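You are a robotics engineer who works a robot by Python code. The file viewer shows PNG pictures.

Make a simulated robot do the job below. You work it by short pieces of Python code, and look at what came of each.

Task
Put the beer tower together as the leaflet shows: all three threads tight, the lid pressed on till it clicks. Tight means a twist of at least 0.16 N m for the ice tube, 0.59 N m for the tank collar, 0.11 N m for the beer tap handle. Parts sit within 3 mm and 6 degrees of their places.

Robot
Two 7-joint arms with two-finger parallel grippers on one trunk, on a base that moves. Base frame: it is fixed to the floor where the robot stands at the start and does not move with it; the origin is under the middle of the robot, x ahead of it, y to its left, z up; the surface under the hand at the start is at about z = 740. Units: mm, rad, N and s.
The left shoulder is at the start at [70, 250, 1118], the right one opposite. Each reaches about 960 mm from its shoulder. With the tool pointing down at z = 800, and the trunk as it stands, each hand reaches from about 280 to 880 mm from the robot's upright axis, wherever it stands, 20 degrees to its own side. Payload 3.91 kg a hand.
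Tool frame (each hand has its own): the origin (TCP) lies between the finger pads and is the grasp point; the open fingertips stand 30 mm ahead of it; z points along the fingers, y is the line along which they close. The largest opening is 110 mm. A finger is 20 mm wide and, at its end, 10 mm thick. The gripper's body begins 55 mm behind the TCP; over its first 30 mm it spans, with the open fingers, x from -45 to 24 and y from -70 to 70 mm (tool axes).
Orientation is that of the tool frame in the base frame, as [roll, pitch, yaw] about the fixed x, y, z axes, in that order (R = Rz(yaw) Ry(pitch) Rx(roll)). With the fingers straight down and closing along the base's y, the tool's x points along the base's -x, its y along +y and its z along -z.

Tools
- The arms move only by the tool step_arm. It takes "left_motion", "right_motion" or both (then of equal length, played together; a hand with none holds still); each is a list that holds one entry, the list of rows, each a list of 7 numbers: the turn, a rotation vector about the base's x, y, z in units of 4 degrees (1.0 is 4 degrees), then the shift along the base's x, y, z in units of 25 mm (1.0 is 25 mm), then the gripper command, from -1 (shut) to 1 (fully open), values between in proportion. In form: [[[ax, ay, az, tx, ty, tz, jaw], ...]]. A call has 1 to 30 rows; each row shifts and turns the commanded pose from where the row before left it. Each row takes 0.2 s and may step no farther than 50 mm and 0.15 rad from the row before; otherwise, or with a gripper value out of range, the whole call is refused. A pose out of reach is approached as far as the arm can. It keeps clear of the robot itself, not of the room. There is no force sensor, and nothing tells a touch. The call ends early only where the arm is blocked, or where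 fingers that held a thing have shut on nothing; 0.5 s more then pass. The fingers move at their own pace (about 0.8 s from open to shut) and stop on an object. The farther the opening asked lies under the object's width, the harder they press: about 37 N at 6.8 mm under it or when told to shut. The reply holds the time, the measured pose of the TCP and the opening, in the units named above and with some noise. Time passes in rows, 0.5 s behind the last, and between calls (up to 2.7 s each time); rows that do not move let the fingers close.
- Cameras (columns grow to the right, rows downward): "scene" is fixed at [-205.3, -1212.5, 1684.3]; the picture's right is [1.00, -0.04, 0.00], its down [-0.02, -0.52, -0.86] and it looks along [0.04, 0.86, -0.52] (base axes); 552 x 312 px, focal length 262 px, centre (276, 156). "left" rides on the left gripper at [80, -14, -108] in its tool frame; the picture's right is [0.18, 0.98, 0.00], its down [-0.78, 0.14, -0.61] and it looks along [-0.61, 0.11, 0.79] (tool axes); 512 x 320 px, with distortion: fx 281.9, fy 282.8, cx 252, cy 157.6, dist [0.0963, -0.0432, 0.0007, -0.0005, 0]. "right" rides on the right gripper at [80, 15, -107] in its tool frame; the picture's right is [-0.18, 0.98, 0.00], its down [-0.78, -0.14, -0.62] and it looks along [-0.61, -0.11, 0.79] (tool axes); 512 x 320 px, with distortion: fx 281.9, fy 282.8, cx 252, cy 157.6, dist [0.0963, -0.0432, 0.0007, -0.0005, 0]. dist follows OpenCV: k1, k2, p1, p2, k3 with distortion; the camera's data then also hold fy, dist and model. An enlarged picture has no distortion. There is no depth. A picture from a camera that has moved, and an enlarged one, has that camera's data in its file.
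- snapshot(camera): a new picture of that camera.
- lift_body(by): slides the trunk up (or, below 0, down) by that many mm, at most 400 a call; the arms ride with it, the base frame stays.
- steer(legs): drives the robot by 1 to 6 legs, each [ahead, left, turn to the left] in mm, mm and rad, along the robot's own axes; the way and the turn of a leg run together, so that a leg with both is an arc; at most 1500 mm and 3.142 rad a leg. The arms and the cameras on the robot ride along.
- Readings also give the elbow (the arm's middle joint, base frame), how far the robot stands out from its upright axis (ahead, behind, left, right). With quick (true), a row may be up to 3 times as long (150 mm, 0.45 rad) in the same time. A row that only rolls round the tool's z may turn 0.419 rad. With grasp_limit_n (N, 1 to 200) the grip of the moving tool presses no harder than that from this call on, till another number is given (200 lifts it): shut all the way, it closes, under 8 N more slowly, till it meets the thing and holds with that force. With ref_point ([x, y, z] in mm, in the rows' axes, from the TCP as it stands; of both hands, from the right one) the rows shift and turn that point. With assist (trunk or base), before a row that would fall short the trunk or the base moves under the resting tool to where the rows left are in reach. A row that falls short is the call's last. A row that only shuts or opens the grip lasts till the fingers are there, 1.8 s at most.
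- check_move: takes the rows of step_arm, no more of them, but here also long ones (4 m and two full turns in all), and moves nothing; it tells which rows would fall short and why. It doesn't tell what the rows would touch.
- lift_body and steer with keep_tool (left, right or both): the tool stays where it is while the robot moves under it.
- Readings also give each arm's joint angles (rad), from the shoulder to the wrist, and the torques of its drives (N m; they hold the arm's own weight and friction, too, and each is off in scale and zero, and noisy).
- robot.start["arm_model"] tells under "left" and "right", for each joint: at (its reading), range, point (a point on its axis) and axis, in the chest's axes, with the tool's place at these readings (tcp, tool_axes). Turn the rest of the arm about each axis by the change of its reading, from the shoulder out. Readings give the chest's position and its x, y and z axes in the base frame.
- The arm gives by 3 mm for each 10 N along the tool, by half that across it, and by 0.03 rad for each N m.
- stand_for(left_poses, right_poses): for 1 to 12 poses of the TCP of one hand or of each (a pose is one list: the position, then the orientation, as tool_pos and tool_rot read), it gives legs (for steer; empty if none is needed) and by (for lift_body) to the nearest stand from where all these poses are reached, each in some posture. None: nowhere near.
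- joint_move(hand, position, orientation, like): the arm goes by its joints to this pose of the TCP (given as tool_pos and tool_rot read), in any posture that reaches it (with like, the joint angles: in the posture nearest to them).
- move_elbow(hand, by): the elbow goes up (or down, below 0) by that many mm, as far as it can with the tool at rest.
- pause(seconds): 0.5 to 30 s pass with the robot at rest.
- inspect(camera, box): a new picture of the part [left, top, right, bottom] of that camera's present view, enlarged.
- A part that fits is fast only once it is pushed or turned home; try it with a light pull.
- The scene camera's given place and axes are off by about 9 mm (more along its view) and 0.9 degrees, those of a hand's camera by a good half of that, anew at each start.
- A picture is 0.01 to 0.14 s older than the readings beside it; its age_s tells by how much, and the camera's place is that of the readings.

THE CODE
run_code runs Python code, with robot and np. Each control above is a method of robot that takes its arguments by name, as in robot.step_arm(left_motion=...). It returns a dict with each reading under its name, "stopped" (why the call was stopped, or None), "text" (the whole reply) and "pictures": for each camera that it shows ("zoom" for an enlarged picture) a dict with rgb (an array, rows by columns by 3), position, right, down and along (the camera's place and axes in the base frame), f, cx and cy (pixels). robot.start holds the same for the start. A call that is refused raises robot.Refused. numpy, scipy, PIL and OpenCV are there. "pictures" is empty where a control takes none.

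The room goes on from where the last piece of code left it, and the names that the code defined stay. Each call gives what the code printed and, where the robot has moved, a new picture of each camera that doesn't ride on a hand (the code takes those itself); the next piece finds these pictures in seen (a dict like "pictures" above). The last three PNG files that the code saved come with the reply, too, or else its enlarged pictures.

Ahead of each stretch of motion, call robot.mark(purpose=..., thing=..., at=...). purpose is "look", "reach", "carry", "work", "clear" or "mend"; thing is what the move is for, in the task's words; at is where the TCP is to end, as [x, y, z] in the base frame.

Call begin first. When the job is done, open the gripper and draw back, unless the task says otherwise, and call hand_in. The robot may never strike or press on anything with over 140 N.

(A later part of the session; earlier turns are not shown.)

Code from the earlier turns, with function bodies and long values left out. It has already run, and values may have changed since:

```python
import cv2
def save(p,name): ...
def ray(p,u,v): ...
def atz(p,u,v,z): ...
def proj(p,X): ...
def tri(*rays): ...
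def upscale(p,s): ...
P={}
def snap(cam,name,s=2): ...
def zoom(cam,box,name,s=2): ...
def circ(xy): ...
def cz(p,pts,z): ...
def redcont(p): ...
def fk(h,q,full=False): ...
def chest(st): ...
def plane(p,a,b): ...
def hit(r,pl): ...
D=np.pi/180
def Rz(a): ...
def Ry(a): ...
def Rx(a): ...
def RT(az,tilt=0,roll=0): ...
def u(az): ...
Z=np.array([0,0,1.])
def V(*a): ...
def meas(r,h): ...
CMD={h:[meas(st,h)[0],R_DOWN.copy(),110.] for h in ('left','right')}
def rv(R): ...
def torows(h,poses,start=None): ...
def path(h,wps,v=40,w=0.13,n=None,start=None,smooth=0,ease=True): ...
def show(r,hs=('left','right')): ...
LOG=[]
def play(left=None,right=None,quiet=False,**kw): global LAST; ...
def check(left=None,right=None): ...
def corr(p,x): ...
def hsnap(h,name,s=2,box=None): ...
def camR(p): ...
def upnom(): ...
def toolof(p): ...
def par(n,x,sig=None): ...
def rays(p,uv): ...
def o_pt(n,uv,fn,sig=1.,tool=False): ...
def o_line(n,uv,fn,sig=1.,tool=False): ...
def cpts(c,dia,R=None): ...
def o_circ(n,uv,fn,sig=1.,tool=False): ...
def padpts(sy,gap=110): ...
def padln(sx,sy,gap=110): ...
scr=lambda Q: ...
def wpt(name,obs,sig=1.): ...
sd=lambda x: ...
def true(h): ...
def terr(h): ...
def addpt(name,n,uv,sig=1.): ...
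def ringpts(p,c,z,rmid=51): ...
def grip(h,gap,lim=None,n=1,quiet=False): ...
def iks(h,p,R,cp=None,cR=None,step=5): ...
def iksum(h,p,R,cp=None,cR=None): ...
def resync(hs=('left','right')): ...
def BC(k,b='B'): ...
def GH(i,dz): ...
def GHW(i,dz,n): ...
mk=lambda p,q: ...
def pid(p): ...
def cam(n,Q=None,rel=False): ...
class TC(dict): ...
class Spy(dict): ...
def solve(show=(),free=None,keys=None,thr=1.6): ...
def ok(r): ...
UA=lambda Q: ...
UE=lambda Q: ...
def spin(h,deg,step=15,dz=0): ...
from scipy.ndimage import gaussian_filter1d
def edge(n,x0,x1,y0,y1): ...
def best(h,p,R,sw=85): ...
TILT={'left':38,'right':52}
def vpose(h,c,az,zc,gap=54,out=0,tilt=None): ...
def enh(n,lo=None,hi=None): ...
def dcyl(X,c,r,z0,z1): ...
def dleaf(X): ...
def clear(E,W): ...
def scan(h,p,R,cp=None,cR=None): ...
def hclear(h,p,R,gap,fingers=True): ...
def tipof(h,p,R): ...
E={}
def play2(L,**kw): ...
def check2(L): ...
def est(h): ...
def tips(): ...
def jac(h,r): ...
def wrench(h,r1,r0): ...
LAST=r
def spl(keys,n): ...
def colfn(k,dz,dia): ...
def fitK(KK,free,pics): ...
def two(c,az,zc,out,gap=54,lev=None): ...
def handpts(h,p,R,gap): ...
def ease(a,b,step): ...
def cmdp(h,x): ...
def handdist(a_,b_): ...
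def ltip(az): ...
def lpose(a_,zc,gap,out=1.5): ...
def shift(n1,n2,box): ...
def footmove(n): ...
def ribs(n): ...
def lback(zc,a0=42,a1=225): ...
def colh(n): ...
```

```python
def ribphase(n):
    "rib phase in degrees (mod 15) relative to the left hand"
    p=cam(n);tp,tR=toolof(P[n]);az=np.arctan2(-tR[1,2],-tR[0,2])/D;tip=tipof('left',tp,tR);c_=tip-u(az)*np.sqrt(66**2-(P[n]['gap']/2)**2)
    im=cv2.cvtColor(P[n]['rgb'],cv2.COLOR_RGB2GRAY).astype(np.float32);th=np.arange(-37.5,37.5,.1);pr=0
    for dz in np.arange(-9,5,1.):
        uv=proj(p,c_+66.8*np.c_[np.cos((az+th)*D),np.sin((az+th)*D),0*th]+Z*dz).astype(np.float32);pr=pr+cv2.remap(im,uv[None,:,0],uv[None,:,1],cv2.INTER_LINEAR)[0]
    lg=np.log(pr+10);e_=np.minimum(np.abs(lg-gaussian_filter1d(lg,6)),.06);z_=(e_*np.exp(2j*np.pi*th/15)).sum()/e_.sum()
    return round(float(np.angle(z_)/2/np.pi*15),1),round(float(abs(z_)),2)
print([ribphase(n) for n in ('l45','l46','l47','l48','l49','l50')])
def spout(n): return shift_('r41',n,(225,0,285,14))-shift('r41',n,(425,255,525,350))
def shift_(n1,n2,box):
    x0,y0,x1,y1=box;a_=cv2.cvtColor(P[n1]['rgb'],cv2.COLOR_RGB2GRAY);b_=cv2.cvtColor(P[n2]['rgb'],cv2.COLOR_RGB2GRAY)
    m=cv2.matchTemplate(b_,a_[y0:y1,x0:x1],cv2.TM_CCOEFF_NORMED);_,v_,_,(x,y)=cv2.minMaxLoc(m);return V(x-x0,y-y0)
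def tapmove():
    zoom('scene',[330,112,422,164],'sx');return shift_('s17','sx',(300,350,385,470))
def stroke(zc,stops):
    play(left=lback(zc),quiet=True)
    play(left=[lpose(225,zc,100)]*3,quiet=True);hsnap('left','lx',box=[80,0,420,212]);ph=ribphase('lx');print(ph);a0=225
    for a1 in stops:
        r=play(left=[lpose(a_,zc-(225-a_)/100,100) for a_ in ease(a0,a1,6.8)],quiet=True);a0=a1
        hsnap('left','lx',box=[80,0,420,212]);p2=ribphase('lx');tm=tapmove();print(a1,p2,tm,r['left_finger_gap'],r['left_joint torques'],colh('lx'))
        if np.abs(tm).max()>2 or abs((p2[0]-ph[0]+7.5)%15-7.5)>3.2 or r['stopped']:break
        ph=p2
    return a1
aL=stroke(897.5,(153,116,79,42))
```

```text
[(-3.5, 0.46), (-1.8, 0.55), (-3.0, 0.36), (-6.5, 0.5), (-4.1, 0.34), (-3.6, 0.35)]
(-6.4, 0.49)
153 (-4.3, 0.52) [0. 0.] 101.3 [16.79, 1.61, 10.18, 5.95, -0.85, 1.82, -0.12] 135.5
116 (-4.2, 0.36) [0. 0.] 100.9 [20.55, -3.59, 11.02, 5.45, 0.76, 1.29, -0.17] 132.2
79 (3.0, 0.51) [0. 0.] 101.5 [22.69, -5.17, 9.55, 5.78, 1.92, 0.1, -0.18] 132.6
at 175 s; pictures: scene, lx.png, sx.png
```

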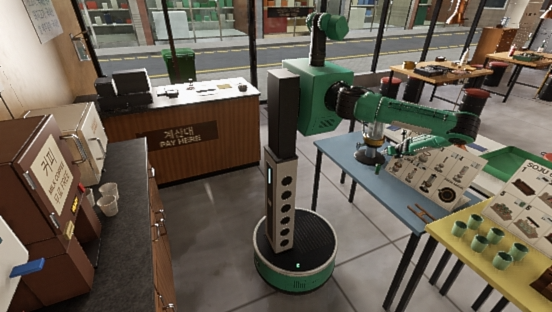

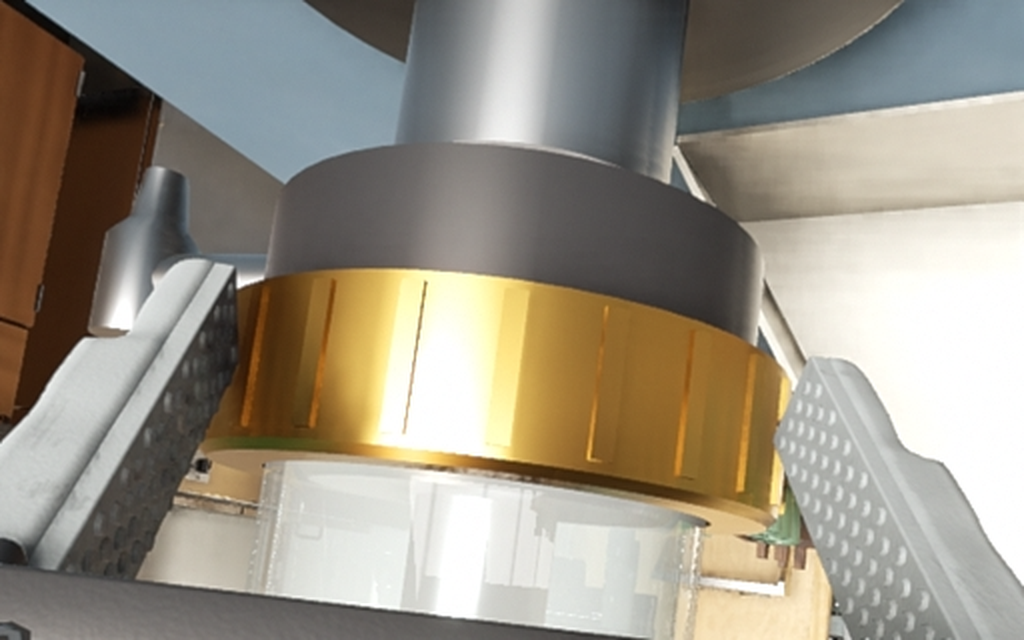

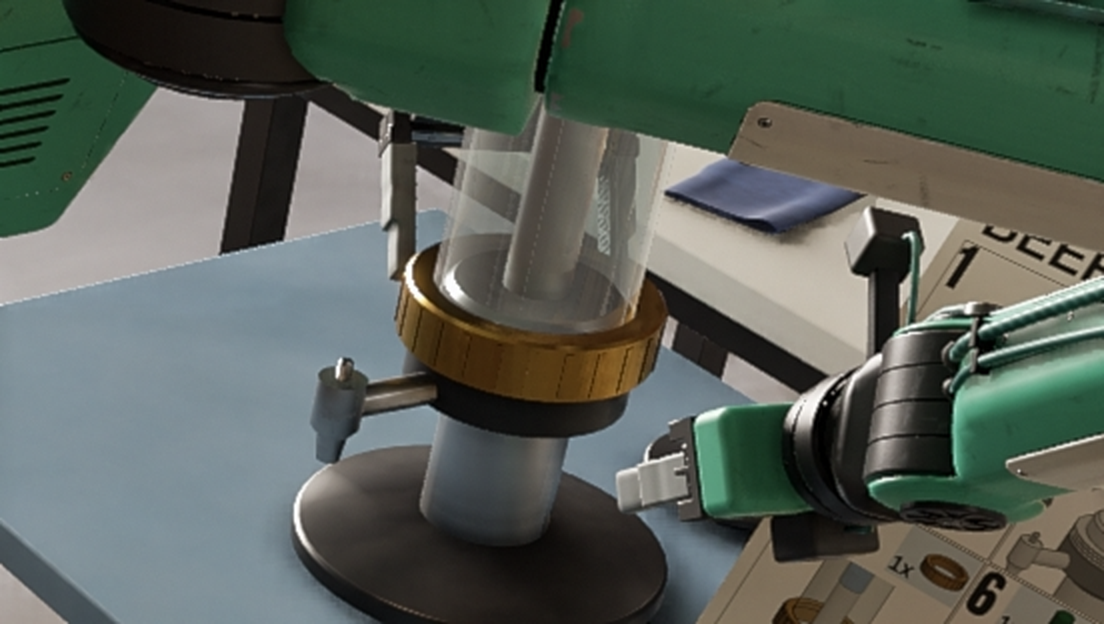

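```python
B=V(506.5,231,0);RLEV=np.eye(3);E['right']=V(0,1,0.5);E['left']=V(1,2.2,1)
A=ease(79,98,3.5);n=len(A)
pl_=[lpose(79,896,104,8),lpose(79,896,104,24)]+[cmdp('left',vpose('left',B,a_,895,54,9,np.interp(i,[0,n-1],[45,38]))) for i,a_ in enumerate(A)]
tgt=two(B,98,895,6);pl_+=[tgt['left']]
pr=path('right',[tgt['right']],n=len(pl_))
if ok(check(pl_,pr)):
    robot.mark(purpose='reach',thing='tank collar',at=tgt['right'][0].tolist())
    play(pl_,pr,grasp_limit_n=200);a_,b_=tips();FREE=LOG[-1]
    for x,az in ((a_,98),(b_,-82)):print((x-B)@u(az),(x-B)@u(az+90),x[2])
    l51=hsnap('left','l51',box=[80,0,420,212]);r42=hsnap('right','r42',box=[60,0,440,237]);s18=zoom('scene',[330,112,422,164],'s18')
```

```text
every row is in reach
left pos [492.2 320.2 909.5] err [-0.48  0.17 -1.91] roterr [-0.46  0.05 -0.06] gap 53.3 
   q [ 1.25  0.73 -1.73  1.56  2.   -0.86 -1.25] tau [21.37  2.32  9.29  1.5   0.45  0.14  0.02] elb [170.4, 596.6, 1197.7]
right pos [519.4 136.8 903.7] err [-0.4   1.44 -1.46] roterr [-0.3   0.23 -0.14] gap 55.1 
   q [ 1.5   0.61 -2.24  1.8  -0.11  0.04 -1.76] tau [24.97  0.01  5.03  3.89 -0.46  0.07 -0.13] elb [541.8, -297.9, 1261.2]
tips [496.15 294.83 891.69] [515.13 165.62 893.16] mid [505.64 230.23 892.43] dist 130.60065806395153
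64.64847001300299 1.370922270267029 891.6942629391096
65.94139090503641 -0.5563092631692254 893.1627716360474
at 178 s; pictures: scene, l51.png, r42.png, s18.png
```

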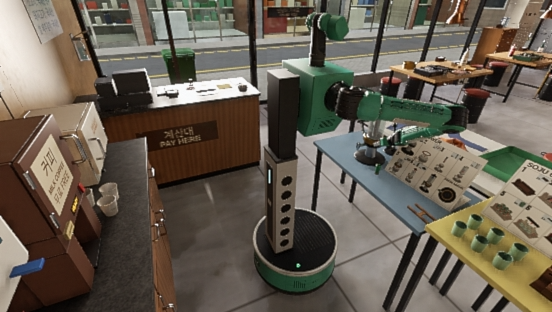

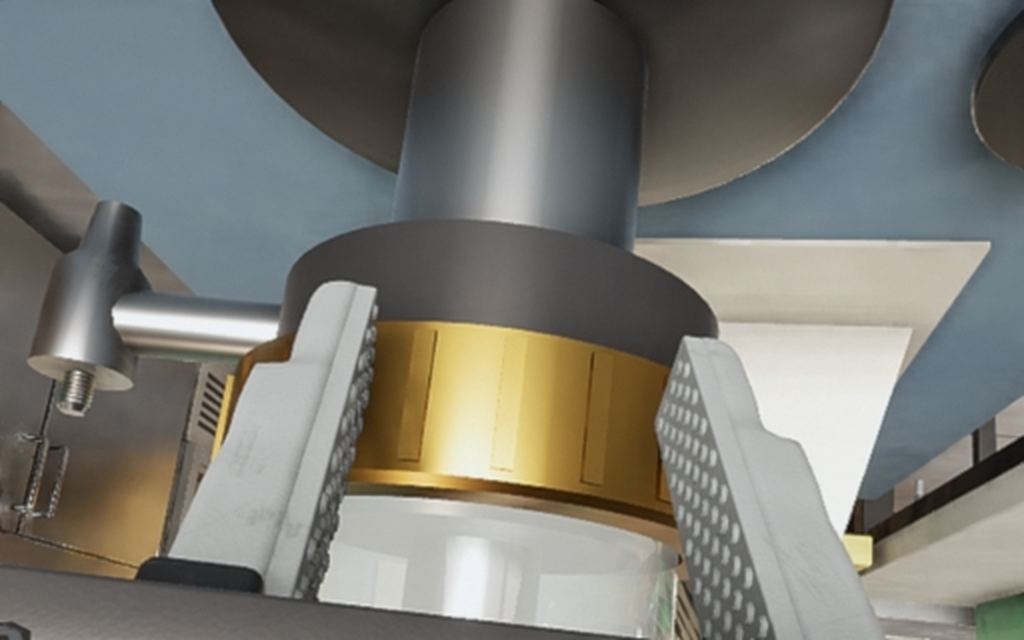

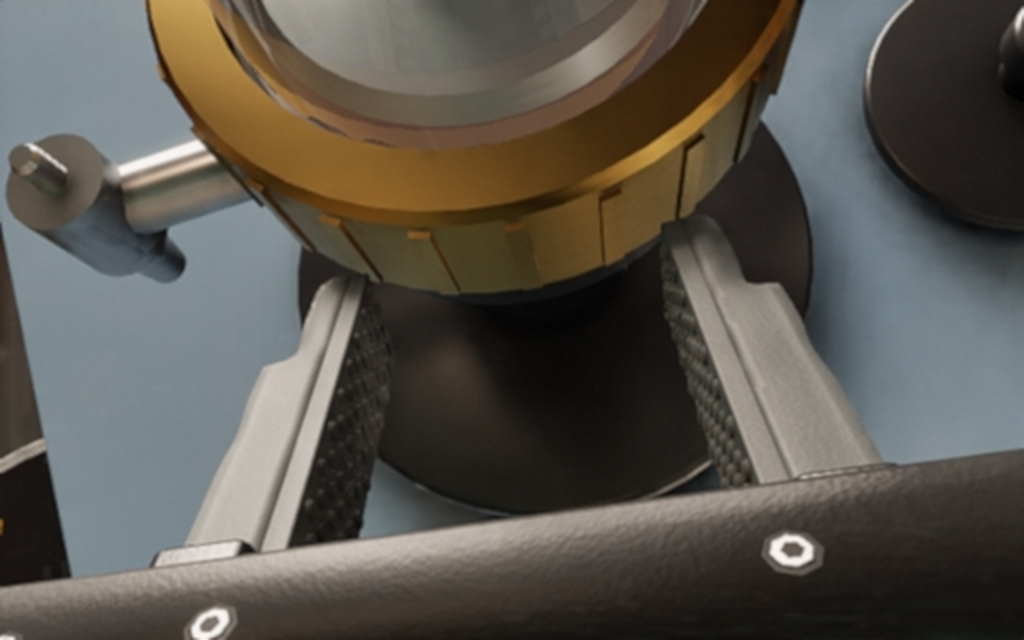

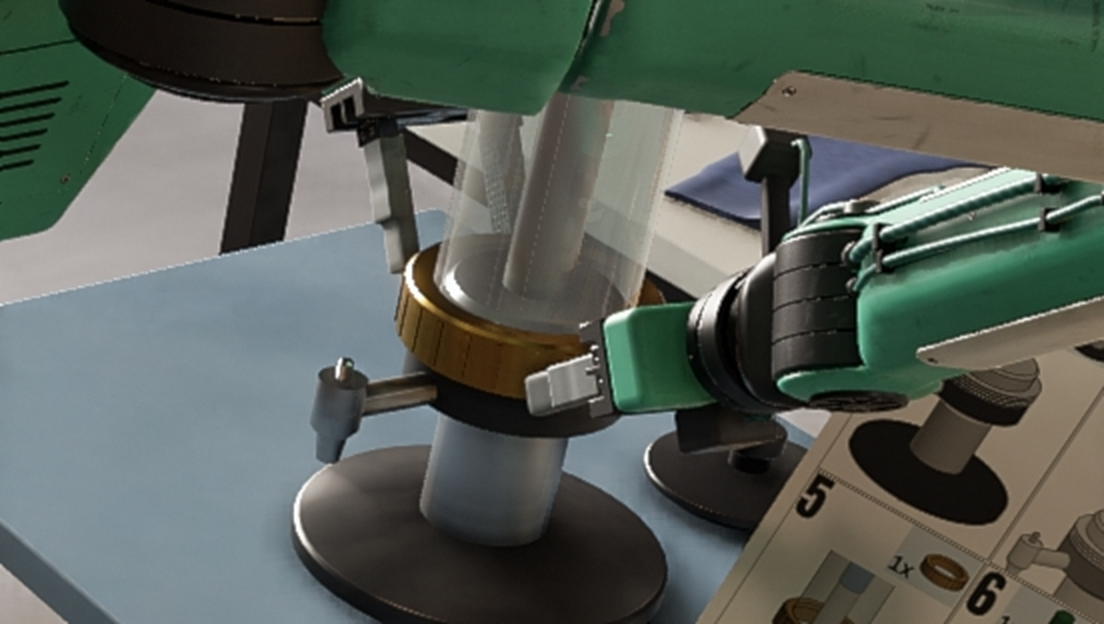

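```python
cc=B[:2]+V(.6,.5)
robot.mark(purpose='work',thing='tank collar',at=two(cc,80,895,-6.5)['left'][0].tolist())
play2([two(cc,98,897,o_) for o_ in (1,-2,-4.5,-6.5)]);tips();SQ=LOG[-1]
hsnap('left','lx',box=[80,0,420,212]);print(ribphase('lx'),tapmove())
def ftip(h,r1,r0):
    J=jac(h,r1);p,R=meas(r1,h);d=(tipof(h,p,R)-p)/1000;S_=np.array([[0,-d[2],d[1]],[d[2],0,-d[0]],[-d[1],d[0],0]])
    A_=J[:3].T+J[3:].T@S_;w=V(1.5,1.5,1,1,.3,.3,.1)
    return np.linalg.lstsq(A_/w[:,None],(np.array(r1[h+'_joint torques'])-r0[h+'_joint torques'])/w,rcond=None)[0]
def report(az):
    for h,a_ in (('left',az),('right',az-180)):
        F=ftip(h,LAST,FREE);e=tipof(h,*est(h))-tipof(h,*CMD[h][:2]);print('  ',h,'F rad %.1f cw %.1f z %.1f'%(F@u(a_),F@u(a_-90),F[2]),'lag mm %.1f'%(e@u(a_+90)),'yaw lag %.2f'%(rv(est(h)[1]@CMD[h][1].T)[2]/D))
report(98);az=98
for i in range(3):
    play2([two(cc,az-d,897-min(2,(98-az+d)/2),-6.5) for d in (1.5,3,4.5,6)],quiet=True);az-=6
    hsnap('left','lx',box=[80,0,420,212]);tm=tapmove();print(az,ribphase('lx'),tm,colh('lx'));report(az)
    if np.abs(tm).max()>3:break
```

```text
left pos [494.6 314.9 911.9] err [-0.42  6.75 -1.51] roterr [ 0.57  0.15 -0.25] gap 54.7 
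   q [ 1.28  0.71 -1.76  1.57  2.   -0.85 -1.23] tau [ 20.36 -10.66  12.15   7.95   2.83   1.88   0.25] elb [174.7, 594.2, 1205.6]
right pos [518.1 143.2 905.7] err [-0.56 -5.04 -1.46] roterr [-0.74  0.06  0.01] gap 55.1 
   q [ 1.51  0.59 -2.26  1.8  -0.1   0.04 -1.75] tau [27.57 -8.1  11.31  5.89 -0.25  0.43  0.06] elb [542.7, -289.9, 1263.1]
tips [498.07 290.27 893.78] [514.38 171.02 894.68] mid [506.22 230.65 894.23] dist 120.35976374731824
(0.6, 0.13) [ 1. -1.]
   left F rad -21.3 cw 3.3 z -1.3 lag mm -0.5 yaw lag -0.24
   right F rad -18.3 cw -0.7 z 0.3 lag mm -1.1 yaw lag 0.05
92 (-6.1, 0.22) [ 1. -1.] 187.1
   left F rad -17.9 cw 2.9 z -0.5 lag mm 1.1 yaw lag 0.22
   right F rad -20.3 cw 2.3 z -3.3 lag mm -0.8 yaw lag 0.79
86 (-1.7, 0.26) [0. 0.] 209.1
   left F rad -19.2 cw 5.0 z 0.8 lag mm -0.2 yaw lag 0.22
   right F rad -18.8 cw 4.6 z -1.1 lag mm -0.2 yaw lag 0.62
80 (2.0, 0.28) [-1. -2.] 224.2
   left F rad -20.3 cw 6.8 z 2.4 lag mm 0.9 yaw lag -0.14
   right F rad -16.0 cw 11.2 z 3.0 lag mm 2.9 yaw lag 0.25
at 183 s; pictures: scene, lx.png, sx.png
```

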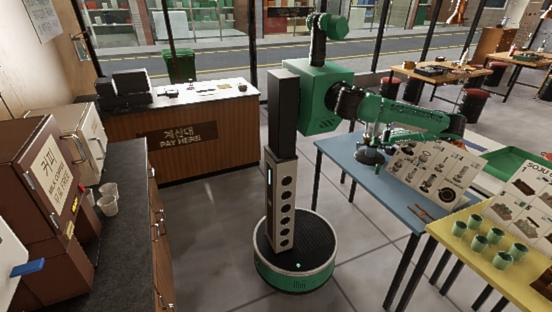

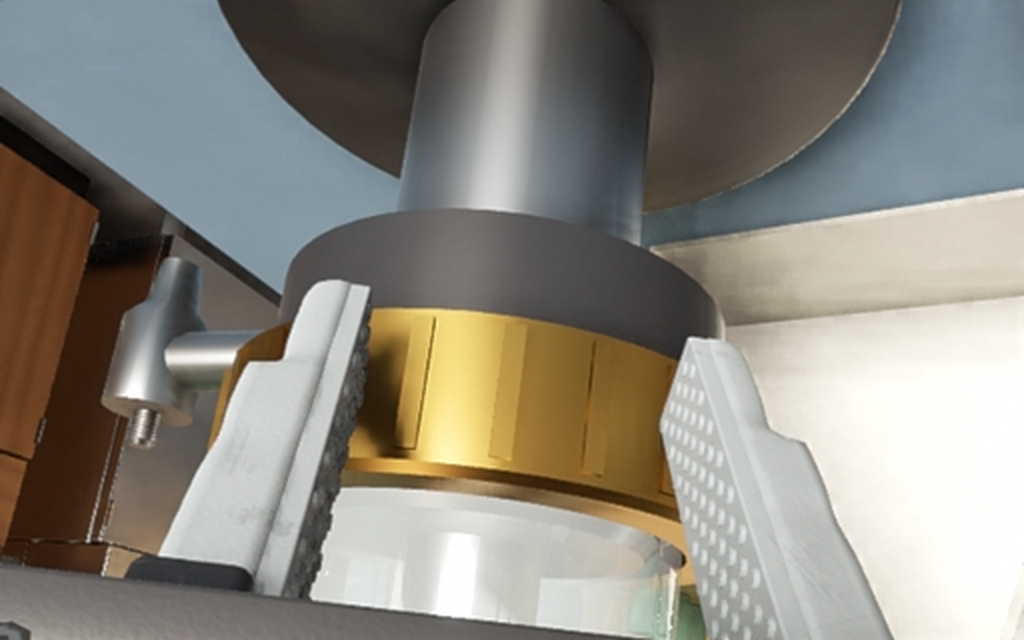

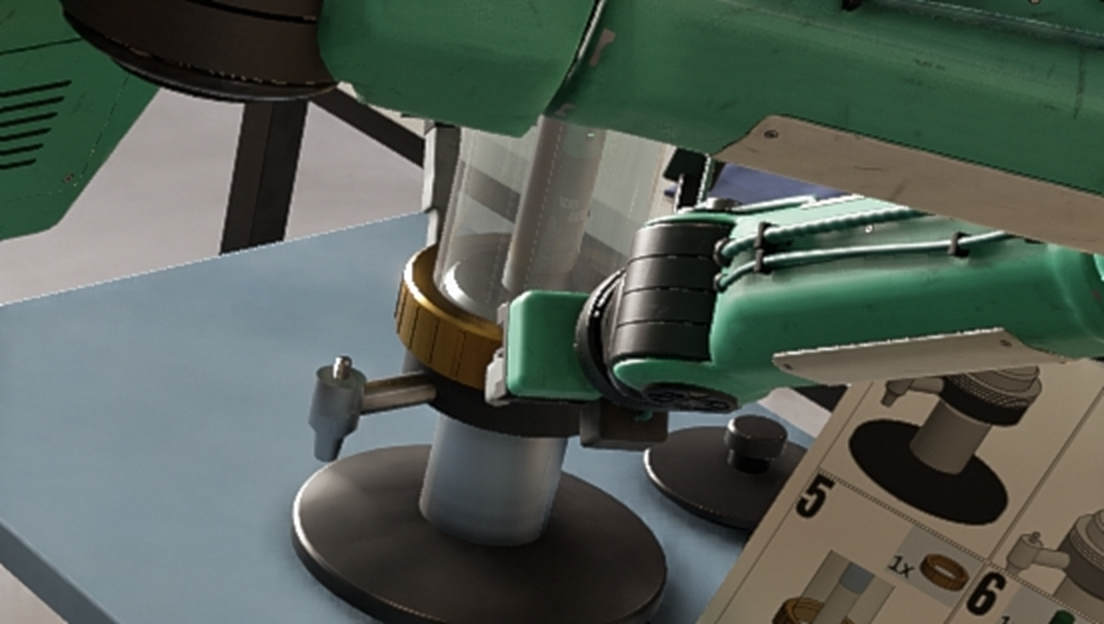

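```python
P['l52']=P['lx']
play2([two(cc,az-d,895-min(1.5,d/2),-6.5) for d in (1.5,3,4.5,6)]);az-=6
hsnap('left','lx',box=[80,0,420,212]);tm=tapmove();print(az,tm);report(az)
r43=hsnap('right','r43',box=[60,0,440,237])
```

```text
left pos [529.4 314.  907.7] err [ 1.35  8.16 -2.21] roterr [ 0.69  0.3  -0.  ] gap 54.6 
   q [ 1.26  0.52 -1.69  1.26  2.09 -1.22 -1.67] tau [20.79 -8.66  9.94  8.14  3.45  0.3   0.22] elb [232.6, 545.9, 1188.2]
right pos [482.8 146.  902.4] err [-1.4  -4.65 -1.26] roterr [-0.78  0.32  0.2 ] gap 56.2 
   q [ 1.35  0.62 -2.13  2.01 -0.04 -0.55 -1.68] tau [25.66 -5.38 10.37  5.91 -1.74  1.11 -0.09] elb [531.2, -301.3, 1213.1]
74 [-2. -2.]
   left F rad -16.5 cw 2.4 z 2.0 lag mm 1.1 yaw lag -0.02
   right F rad -11.7 cw 4.3 z 2.8 lag mm -0.4 yaw lag 0.18
at 184 s; pictures: scene, lx.png, sx.png, r43.png
```

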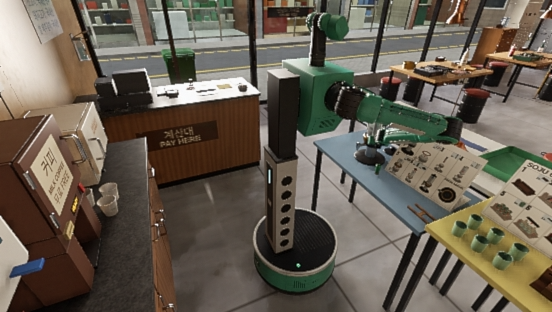

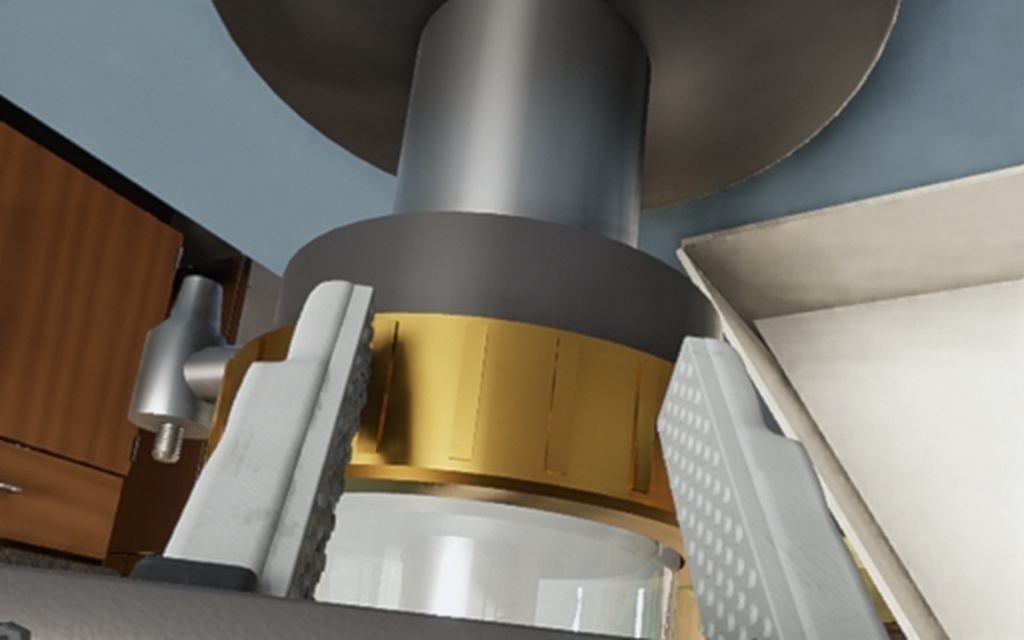

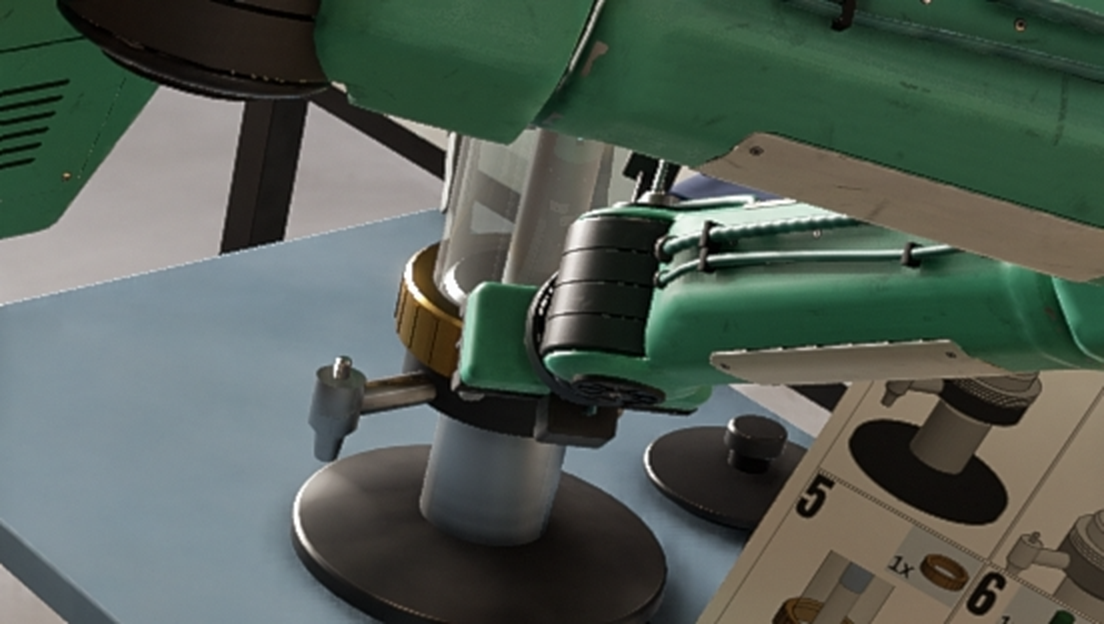

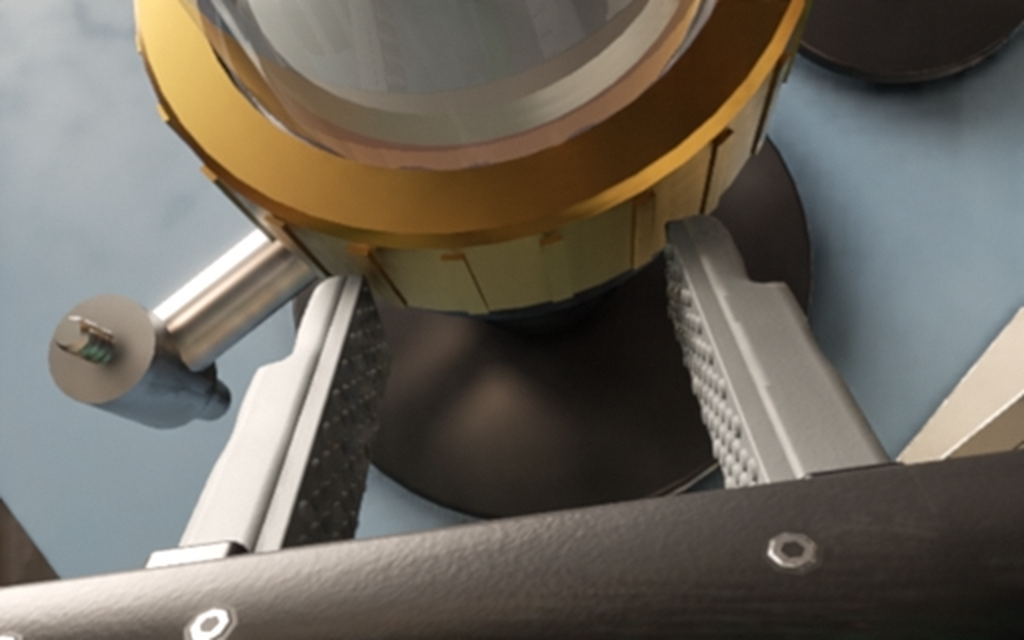

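```python
P['l53']=P['lx'];P['s19']=P['sx']
play2([two(cc,74,893.5,o_) for o_ in (-9,-11,-13)]+[two(cc,74-d,893.5-d/3.2,-13) for d in (1.5,3,4.5,6,8)]);az=66;tips()
hsnap('left','l54',box=[80,0,420,212]);tm=tapmove();print(az,tm);report(az)
r44=hsnap('right','r44',box=[60,0,440,237])
```

```text
left pos [540.5 309.5 905.9] err [ 4.66 13.4  -1.51] roterr [ 1.44 -0.45  0.45] gap 55.3 
   q [ 1.28  0.45 -1.71  1.17  2.09 -1.3  -1.79] tau [ 17.89 -16.85   8.84  13.6    5.6   -0.69   0.1 ] elb [252.8, 527.1, 1186.8]
right pos [470.2 149.5 900.8] err [ -5.76 -11.05  -0.36] roterr [-0.9   0.45  0.99] gap 54.8 
   q [ 1.29  0.59 -2.09  2.05 -0.04 -0.73 -1.63] tau [27.97 -9.27 14.08  0.85 -2.62  1.07  0.25] elb [532.6, -293.7, 1193.9]
tips [529.9  286.83 888.03] [481.64 176.03 890.01] mid [505.77 231.43 889.02] dist 120.86902972500492
66 [-2. -2.]
   left F rad -29.4 cw 2.0 z 2.4 lag mm 1.7 yaw lag 0.41
   right F rad -30.4 cw 4.6 z -4.7 lag mm -1.1 yaw lag 0.92
at 186 s; pictures: scene, l54.png, sx.png, r44.png
```

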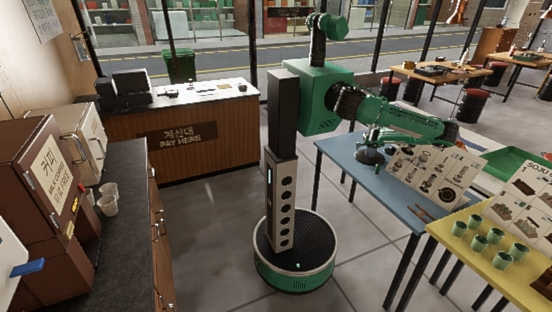

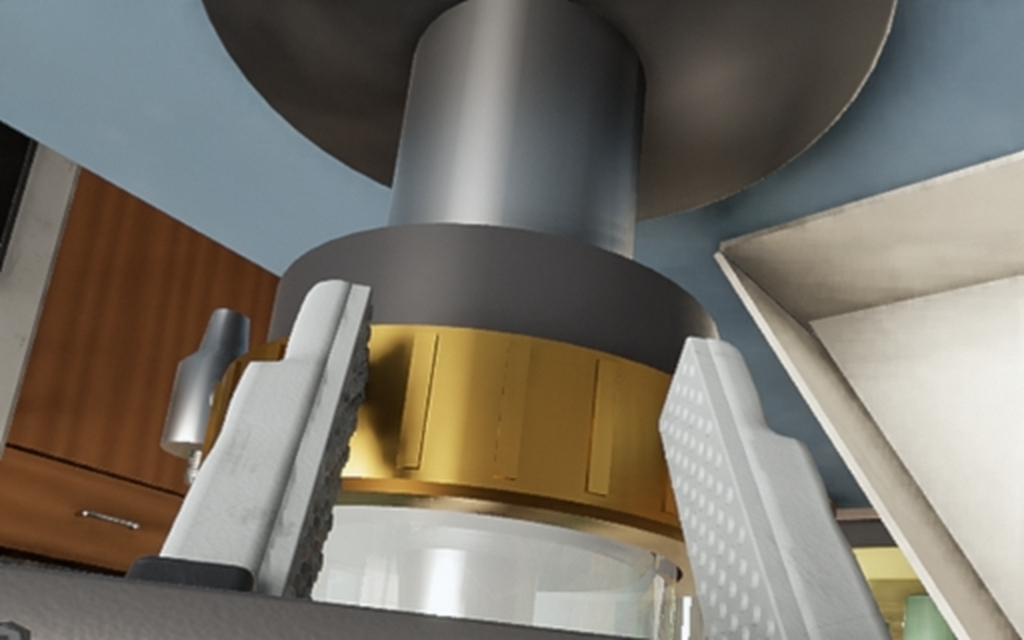

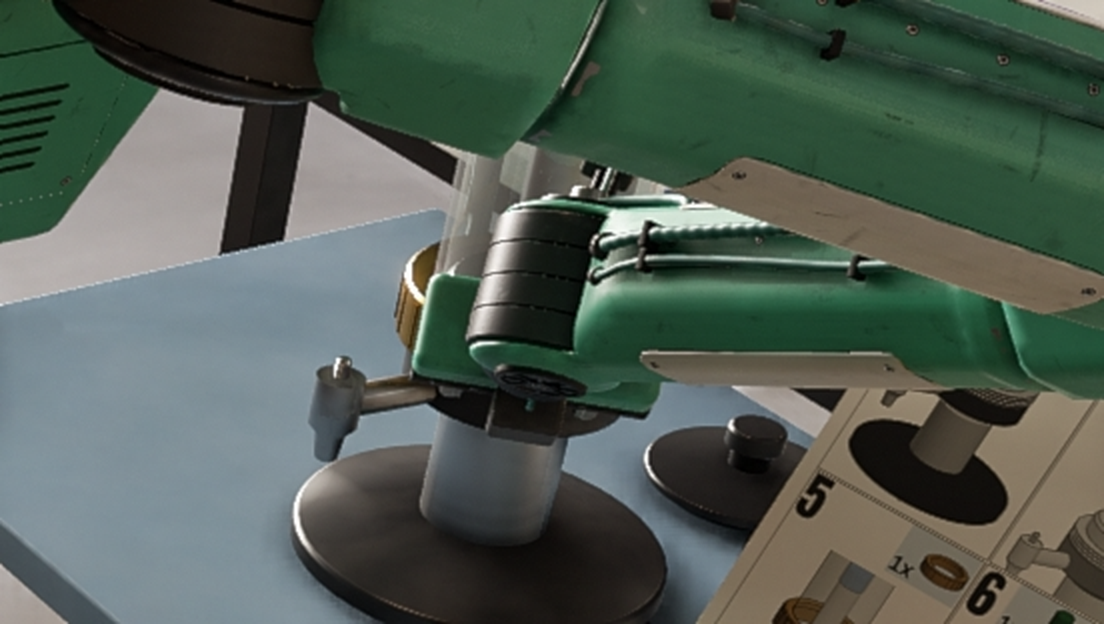

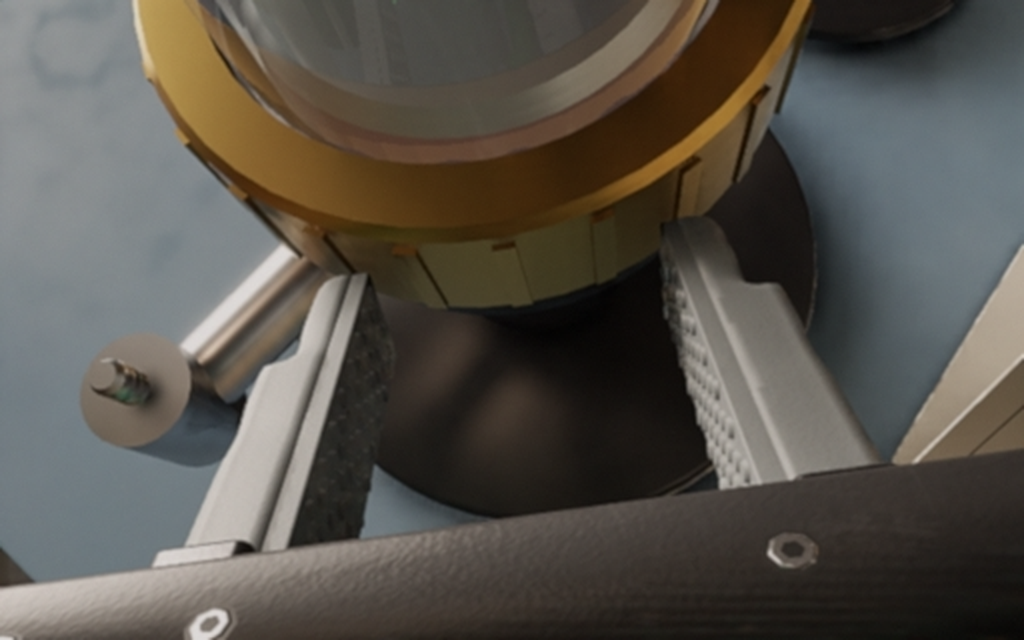

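```python
play2([two(cc,66-d,891,-13) for d in (1,2,3,4)]);az=62;tips()
hsnap('left','l55',box=[80,0,420,212]);tm=tapmove();print(az,tm);report(az)
r45=hsnap('right','r45',box=[60,0,440,237])
```

```text
left pos [546.1 306.7 905.9] err [ 5.67 12.84 -1.51] roterr [ 1.4  -0.18  1.12] gap 55.4 
   q [ 1.28  0.42 -1.7   1.11  2.09 -1.36 -1.84] tau [ 18.23 -18.6    9.57  13.46   5.96  -0.79  -0.1 ] elb [264.3, 520.5, 1185.4]
right pos [465.1 150.5 900.5] err [ -6.05 -12.39  -0.66] roterr [-0.95  0.6   0.86] gap 54.3 
   q [ 1.26  0.57 -2.07  2.06 -0.03 -0.83 -1.6 ] tau [28.95 -9.88 15.2   2.23 -3.15  1.42  0.37] elb [530.2, -284.3, 1185.0]
tips [534.82 284.71 888.64] [478.23 176.65 889.02] mid [506.53 230.68 888.83] dist 121.98512753855994
62 [-2. -2.]
   left F rad -30.3 cw 3.7 z 3.7 lag mm 0.7 yaw lag 1.05
   right F rad -27.3 cw 6.5 z -0.0 lag mm -0.2 yaw lag 0.94
at 187 s; pictures: scene, l55.png, sx.png, r45.png
```

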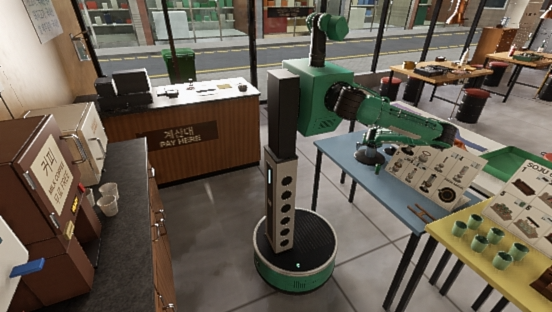

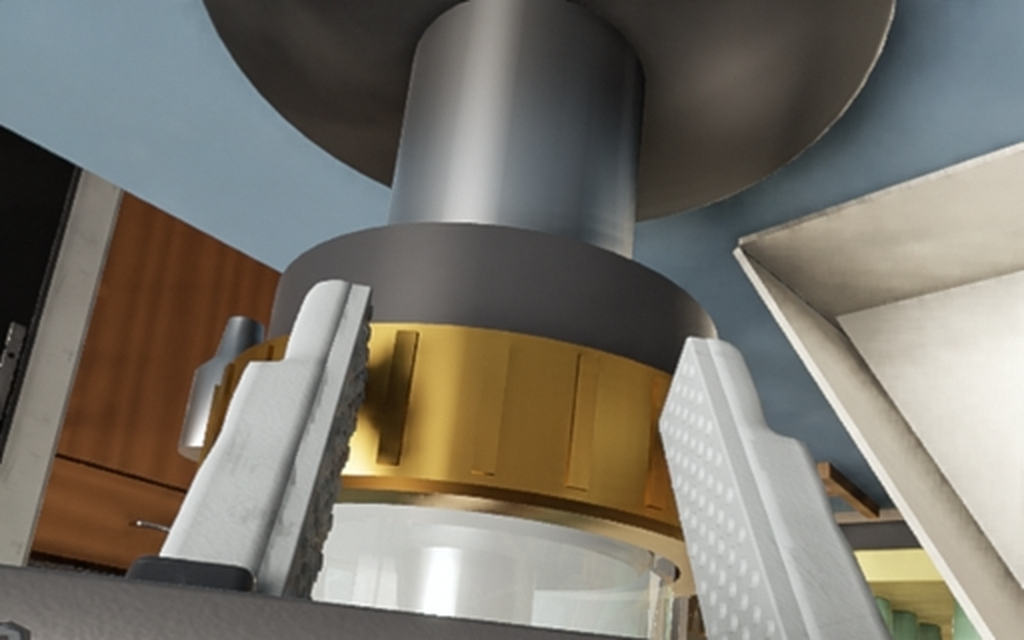

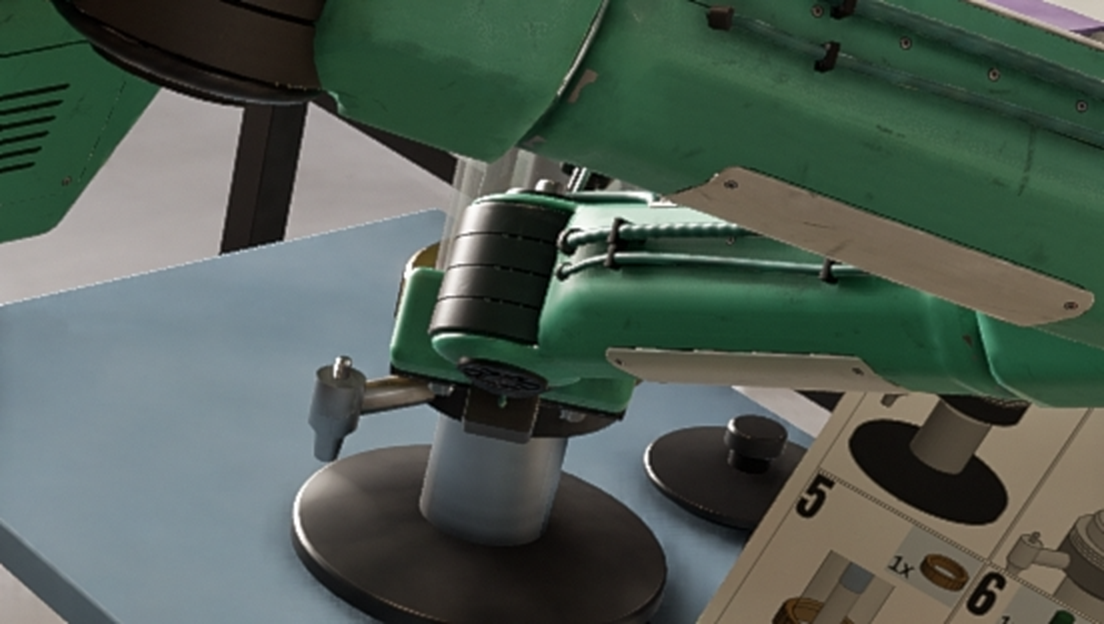

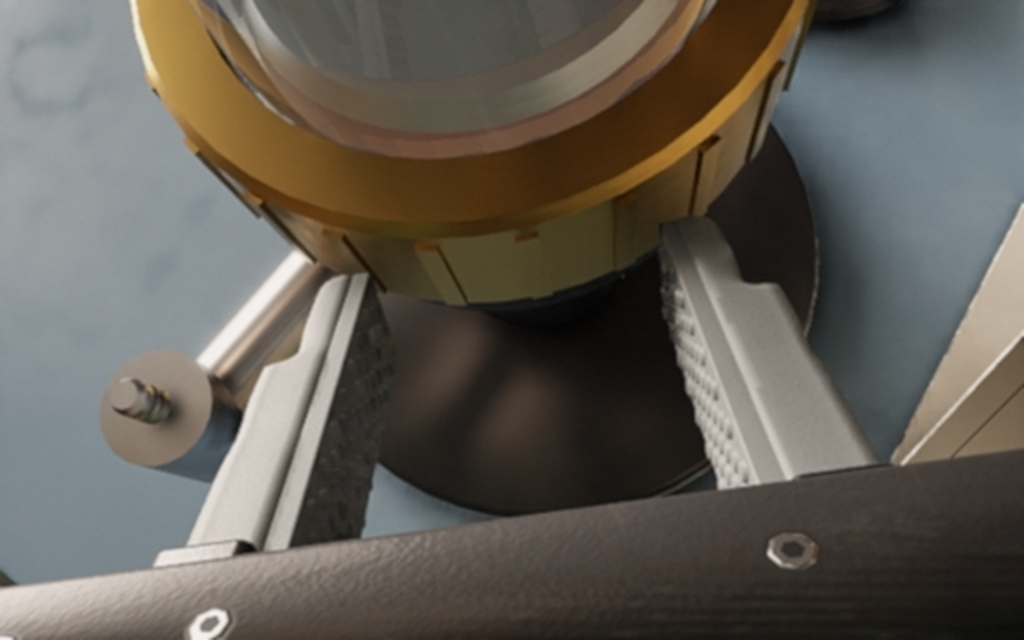

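```python
R0_=LOG[-1];e0={h:tipof(h,*est(h)) for h in CMD}
play2([two(cc,62,z,-13) for z in (889.5,888,886.5,885)]);tips()
for h in CMD:print(h,'dF',ftip(h,LOG[-1],R0_),'moved',tipof(h,*est(h))-e0[h])
hsnap('left','l56',box=[80,0,420,212]);r46=hsnap('right','r46',box=[60,0,440,237])
print(shift('l55','l56',(380,300,650,520)),shift('r45','r46',(400,200,650,320)))
```

```text
left pos [545.3 305.  901.8] err [ 4.87 11.14  0.39] roterr [ 1.56 -0.26  0.77] gap 55.3 
   q [ 1.27  0.41 -1.7   1.1   2.08 -1.36 -1.85] tau [ 15.73 -18.41   8.58  14.1    5.75  -0.91  -0.06] elb [266.4, 516.3, 1182.3]
right pos [462.9 151.9 897.6] err [ -8.25 -10.99   2.44] roterr [-0.17  0.84  0.54] gap 55.6 
   q [ 1.25  0.57 -2.06  2.05 -0.05 -0.83 -1.59] tau [25.53 -8.01 12.   -1.27 -2.61  1.1  -0.06] elb [527.7, -285.5, 1180.4]
tips [533.91 283.74 883.74] [476.17 177.86 886.65] mid [505.04 230.8  885.19] dist 120.63417841541336
left dF [-1.37 -0.87 -2.84] moved [-0.91 -0.97 -4.91]
right dF [ 3.03  3.43 -9.81] moved [-2.06  1.22 -2.37]
[-2.62 20.65] [ 4.31 -3.1 ]
at 188 s; pictures: scene, l56.png, r46.png
```

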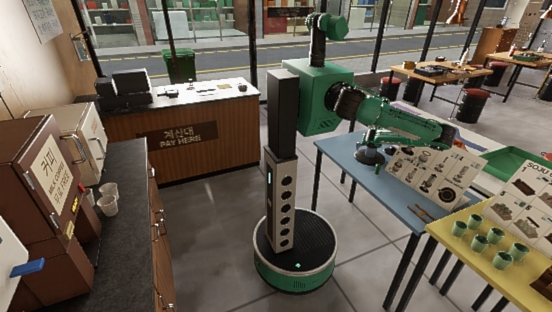

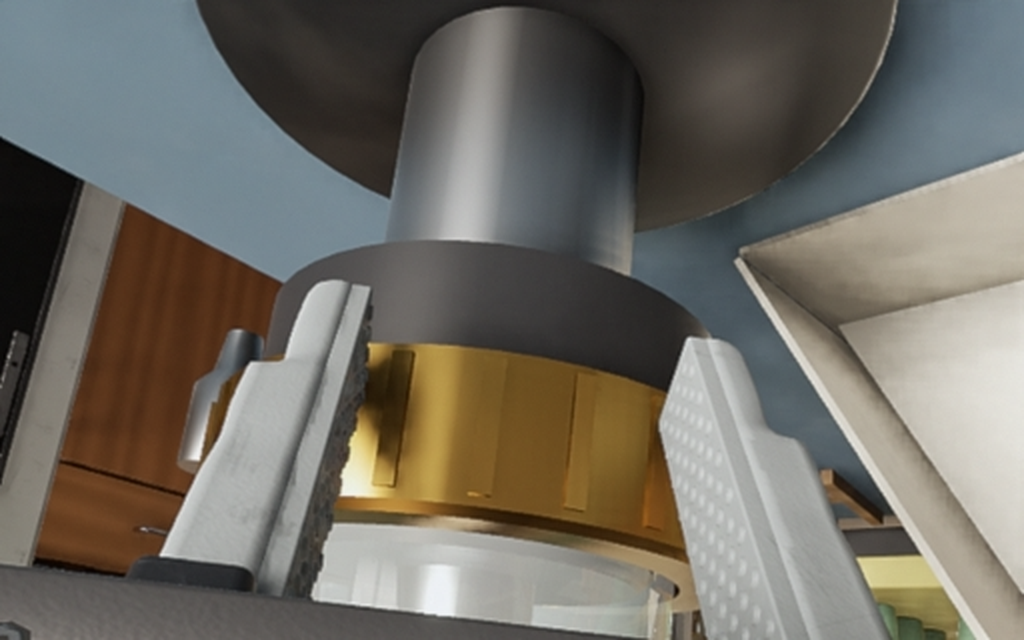

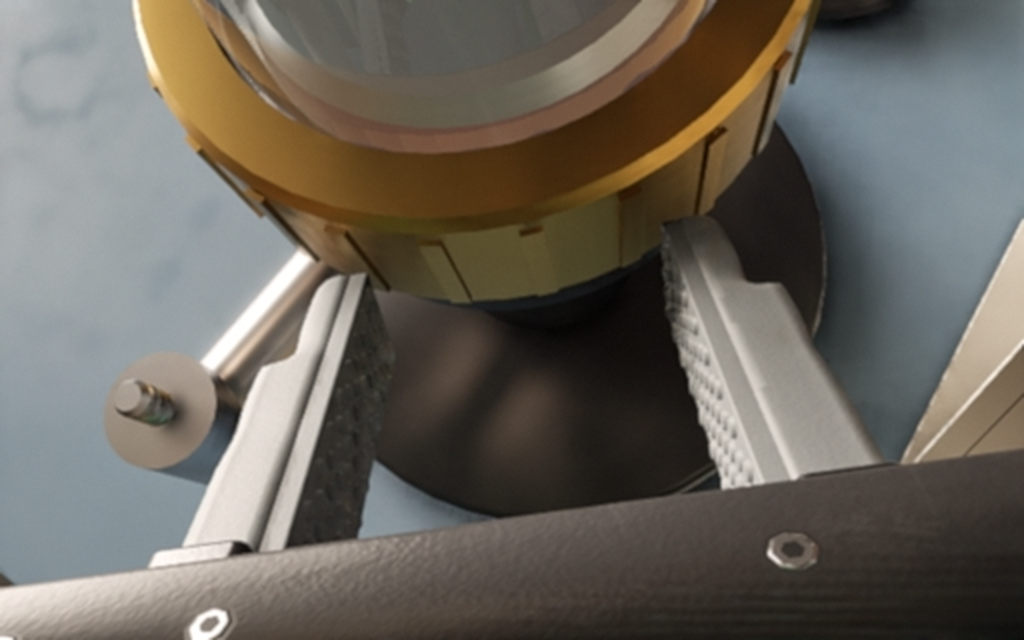

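```python
def twog(az,zc,out,gap,cmdgap):
    o=two(cc,az,zc,out,gap);return {h:(x[0],x[1],cmdgap) for h,x in o.items()}
L=[twog(62,886,-5,54,54),twog(62,890,3,54,54),twog(62,895,4,54,110)]
for tl,o_ in ((41,27),(44,22),(46,14),(46,6)):
    TILT['left']=tl;L.append(twog(62,899,o_,110,110))
L+=[twog(62,899,0,106,110),twog(62,899,-3,106,100),twog(62,899,-6,106,100),twog(62,898,-8,106,100)]
if ok(check2(L)):
    robot.mark(purpose='work',thing='tank collar',at=L[-1]['left'][0].tolist())
    play2(L);tips();print(tapmove());report(62)
    hsnap('left','l57',box=[80,0,420,212])
    play2([twog(62-d,898-d/4,-8,106,100) for d in (1,2.3,3.7,5)]);tips()
    print(tapmove());report(57);hsnap('left','l58',box=[80,0,420,212])
```

```text
every row is in reach
left pos [538.1 292.3 909.7] err [ 4.08 10.5  -0.96] roterr [ 0.99 -0.32 -0.08] gap 102.6 
   q [ 1.23  0.4  -1.65  1.06  2.18 -1.43 -1.9 ] tau [ 19.71 -14.34   8.95  10.66   4.67  -0.88   0.25] elb [264.5, 508.2, 1170.4]
right pos [472.8 169.7 909.9] err [-5.79 -7.17  1.74] roterr [-0.24  0.23 -0.18] gap 103.1 
   q [ 1.27  0.54 -2.04  2.03 -0.   -0.84 -1.6 ] tau [25.86 -5.82 10.36 -0.04 -2.24  0.97 -0.21] elb [531.6, -273.3, 1184.3]
tips [525.37 268.38 894.71] [486.48 194.82 899.23] mid [505.93 231.6  896.97] dist 83.33022439236201
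[-2. -2.]
   left F rad -24.3 cw 2.7 z 4.3 lag mm 1.3 yaw lag 0.01
   right F rad -24.5 cw 4.2 z -6.6 lag mm -1.5 yaw lag -0.18
left pos [543.3 287.7 908.2] err [ 4.82  8.53 -1.21] roterr [ 0.67 -0.11  1.11] gap 102.9 
   q [ 1.23  0.35 -1.65  1.    2.17 -1.49 -1.96] tau [ 20.35 -13.88   7.96   9.78   3.77  -0.34  -0.27] elb [272.4, 497.5, 1170.4]
right pos [469.1 171.6 906.4] err [-4.92 -7.96 -0.51] roterr [-0.98  0.34  0.69] gap 103.7 
   q [ 1.25  0.51 -2.02  2.04  0.01 -0.94 -1.58] tau [25.65 -6.76 11.05  1.08 -2.5   1.33  0.21] elb [530.5, -260.6, 1173.8]
tips [527.13 265.99 894.11] [484.21 195.9  895.81] mid [505.67 230.94 894.96] dist 82.20437471369264
[-2. -2.]
   left F rad -21.4 cw 4.4 z 1.4 lag mm 2.3 yaw lag 1.10
   right F rad -21.8 cw 6.3 z -3.9 lag mm -0.4 yaw lag 0.73
at 192 s; pictures: scene, l57.png, sx.png, l58.png
```

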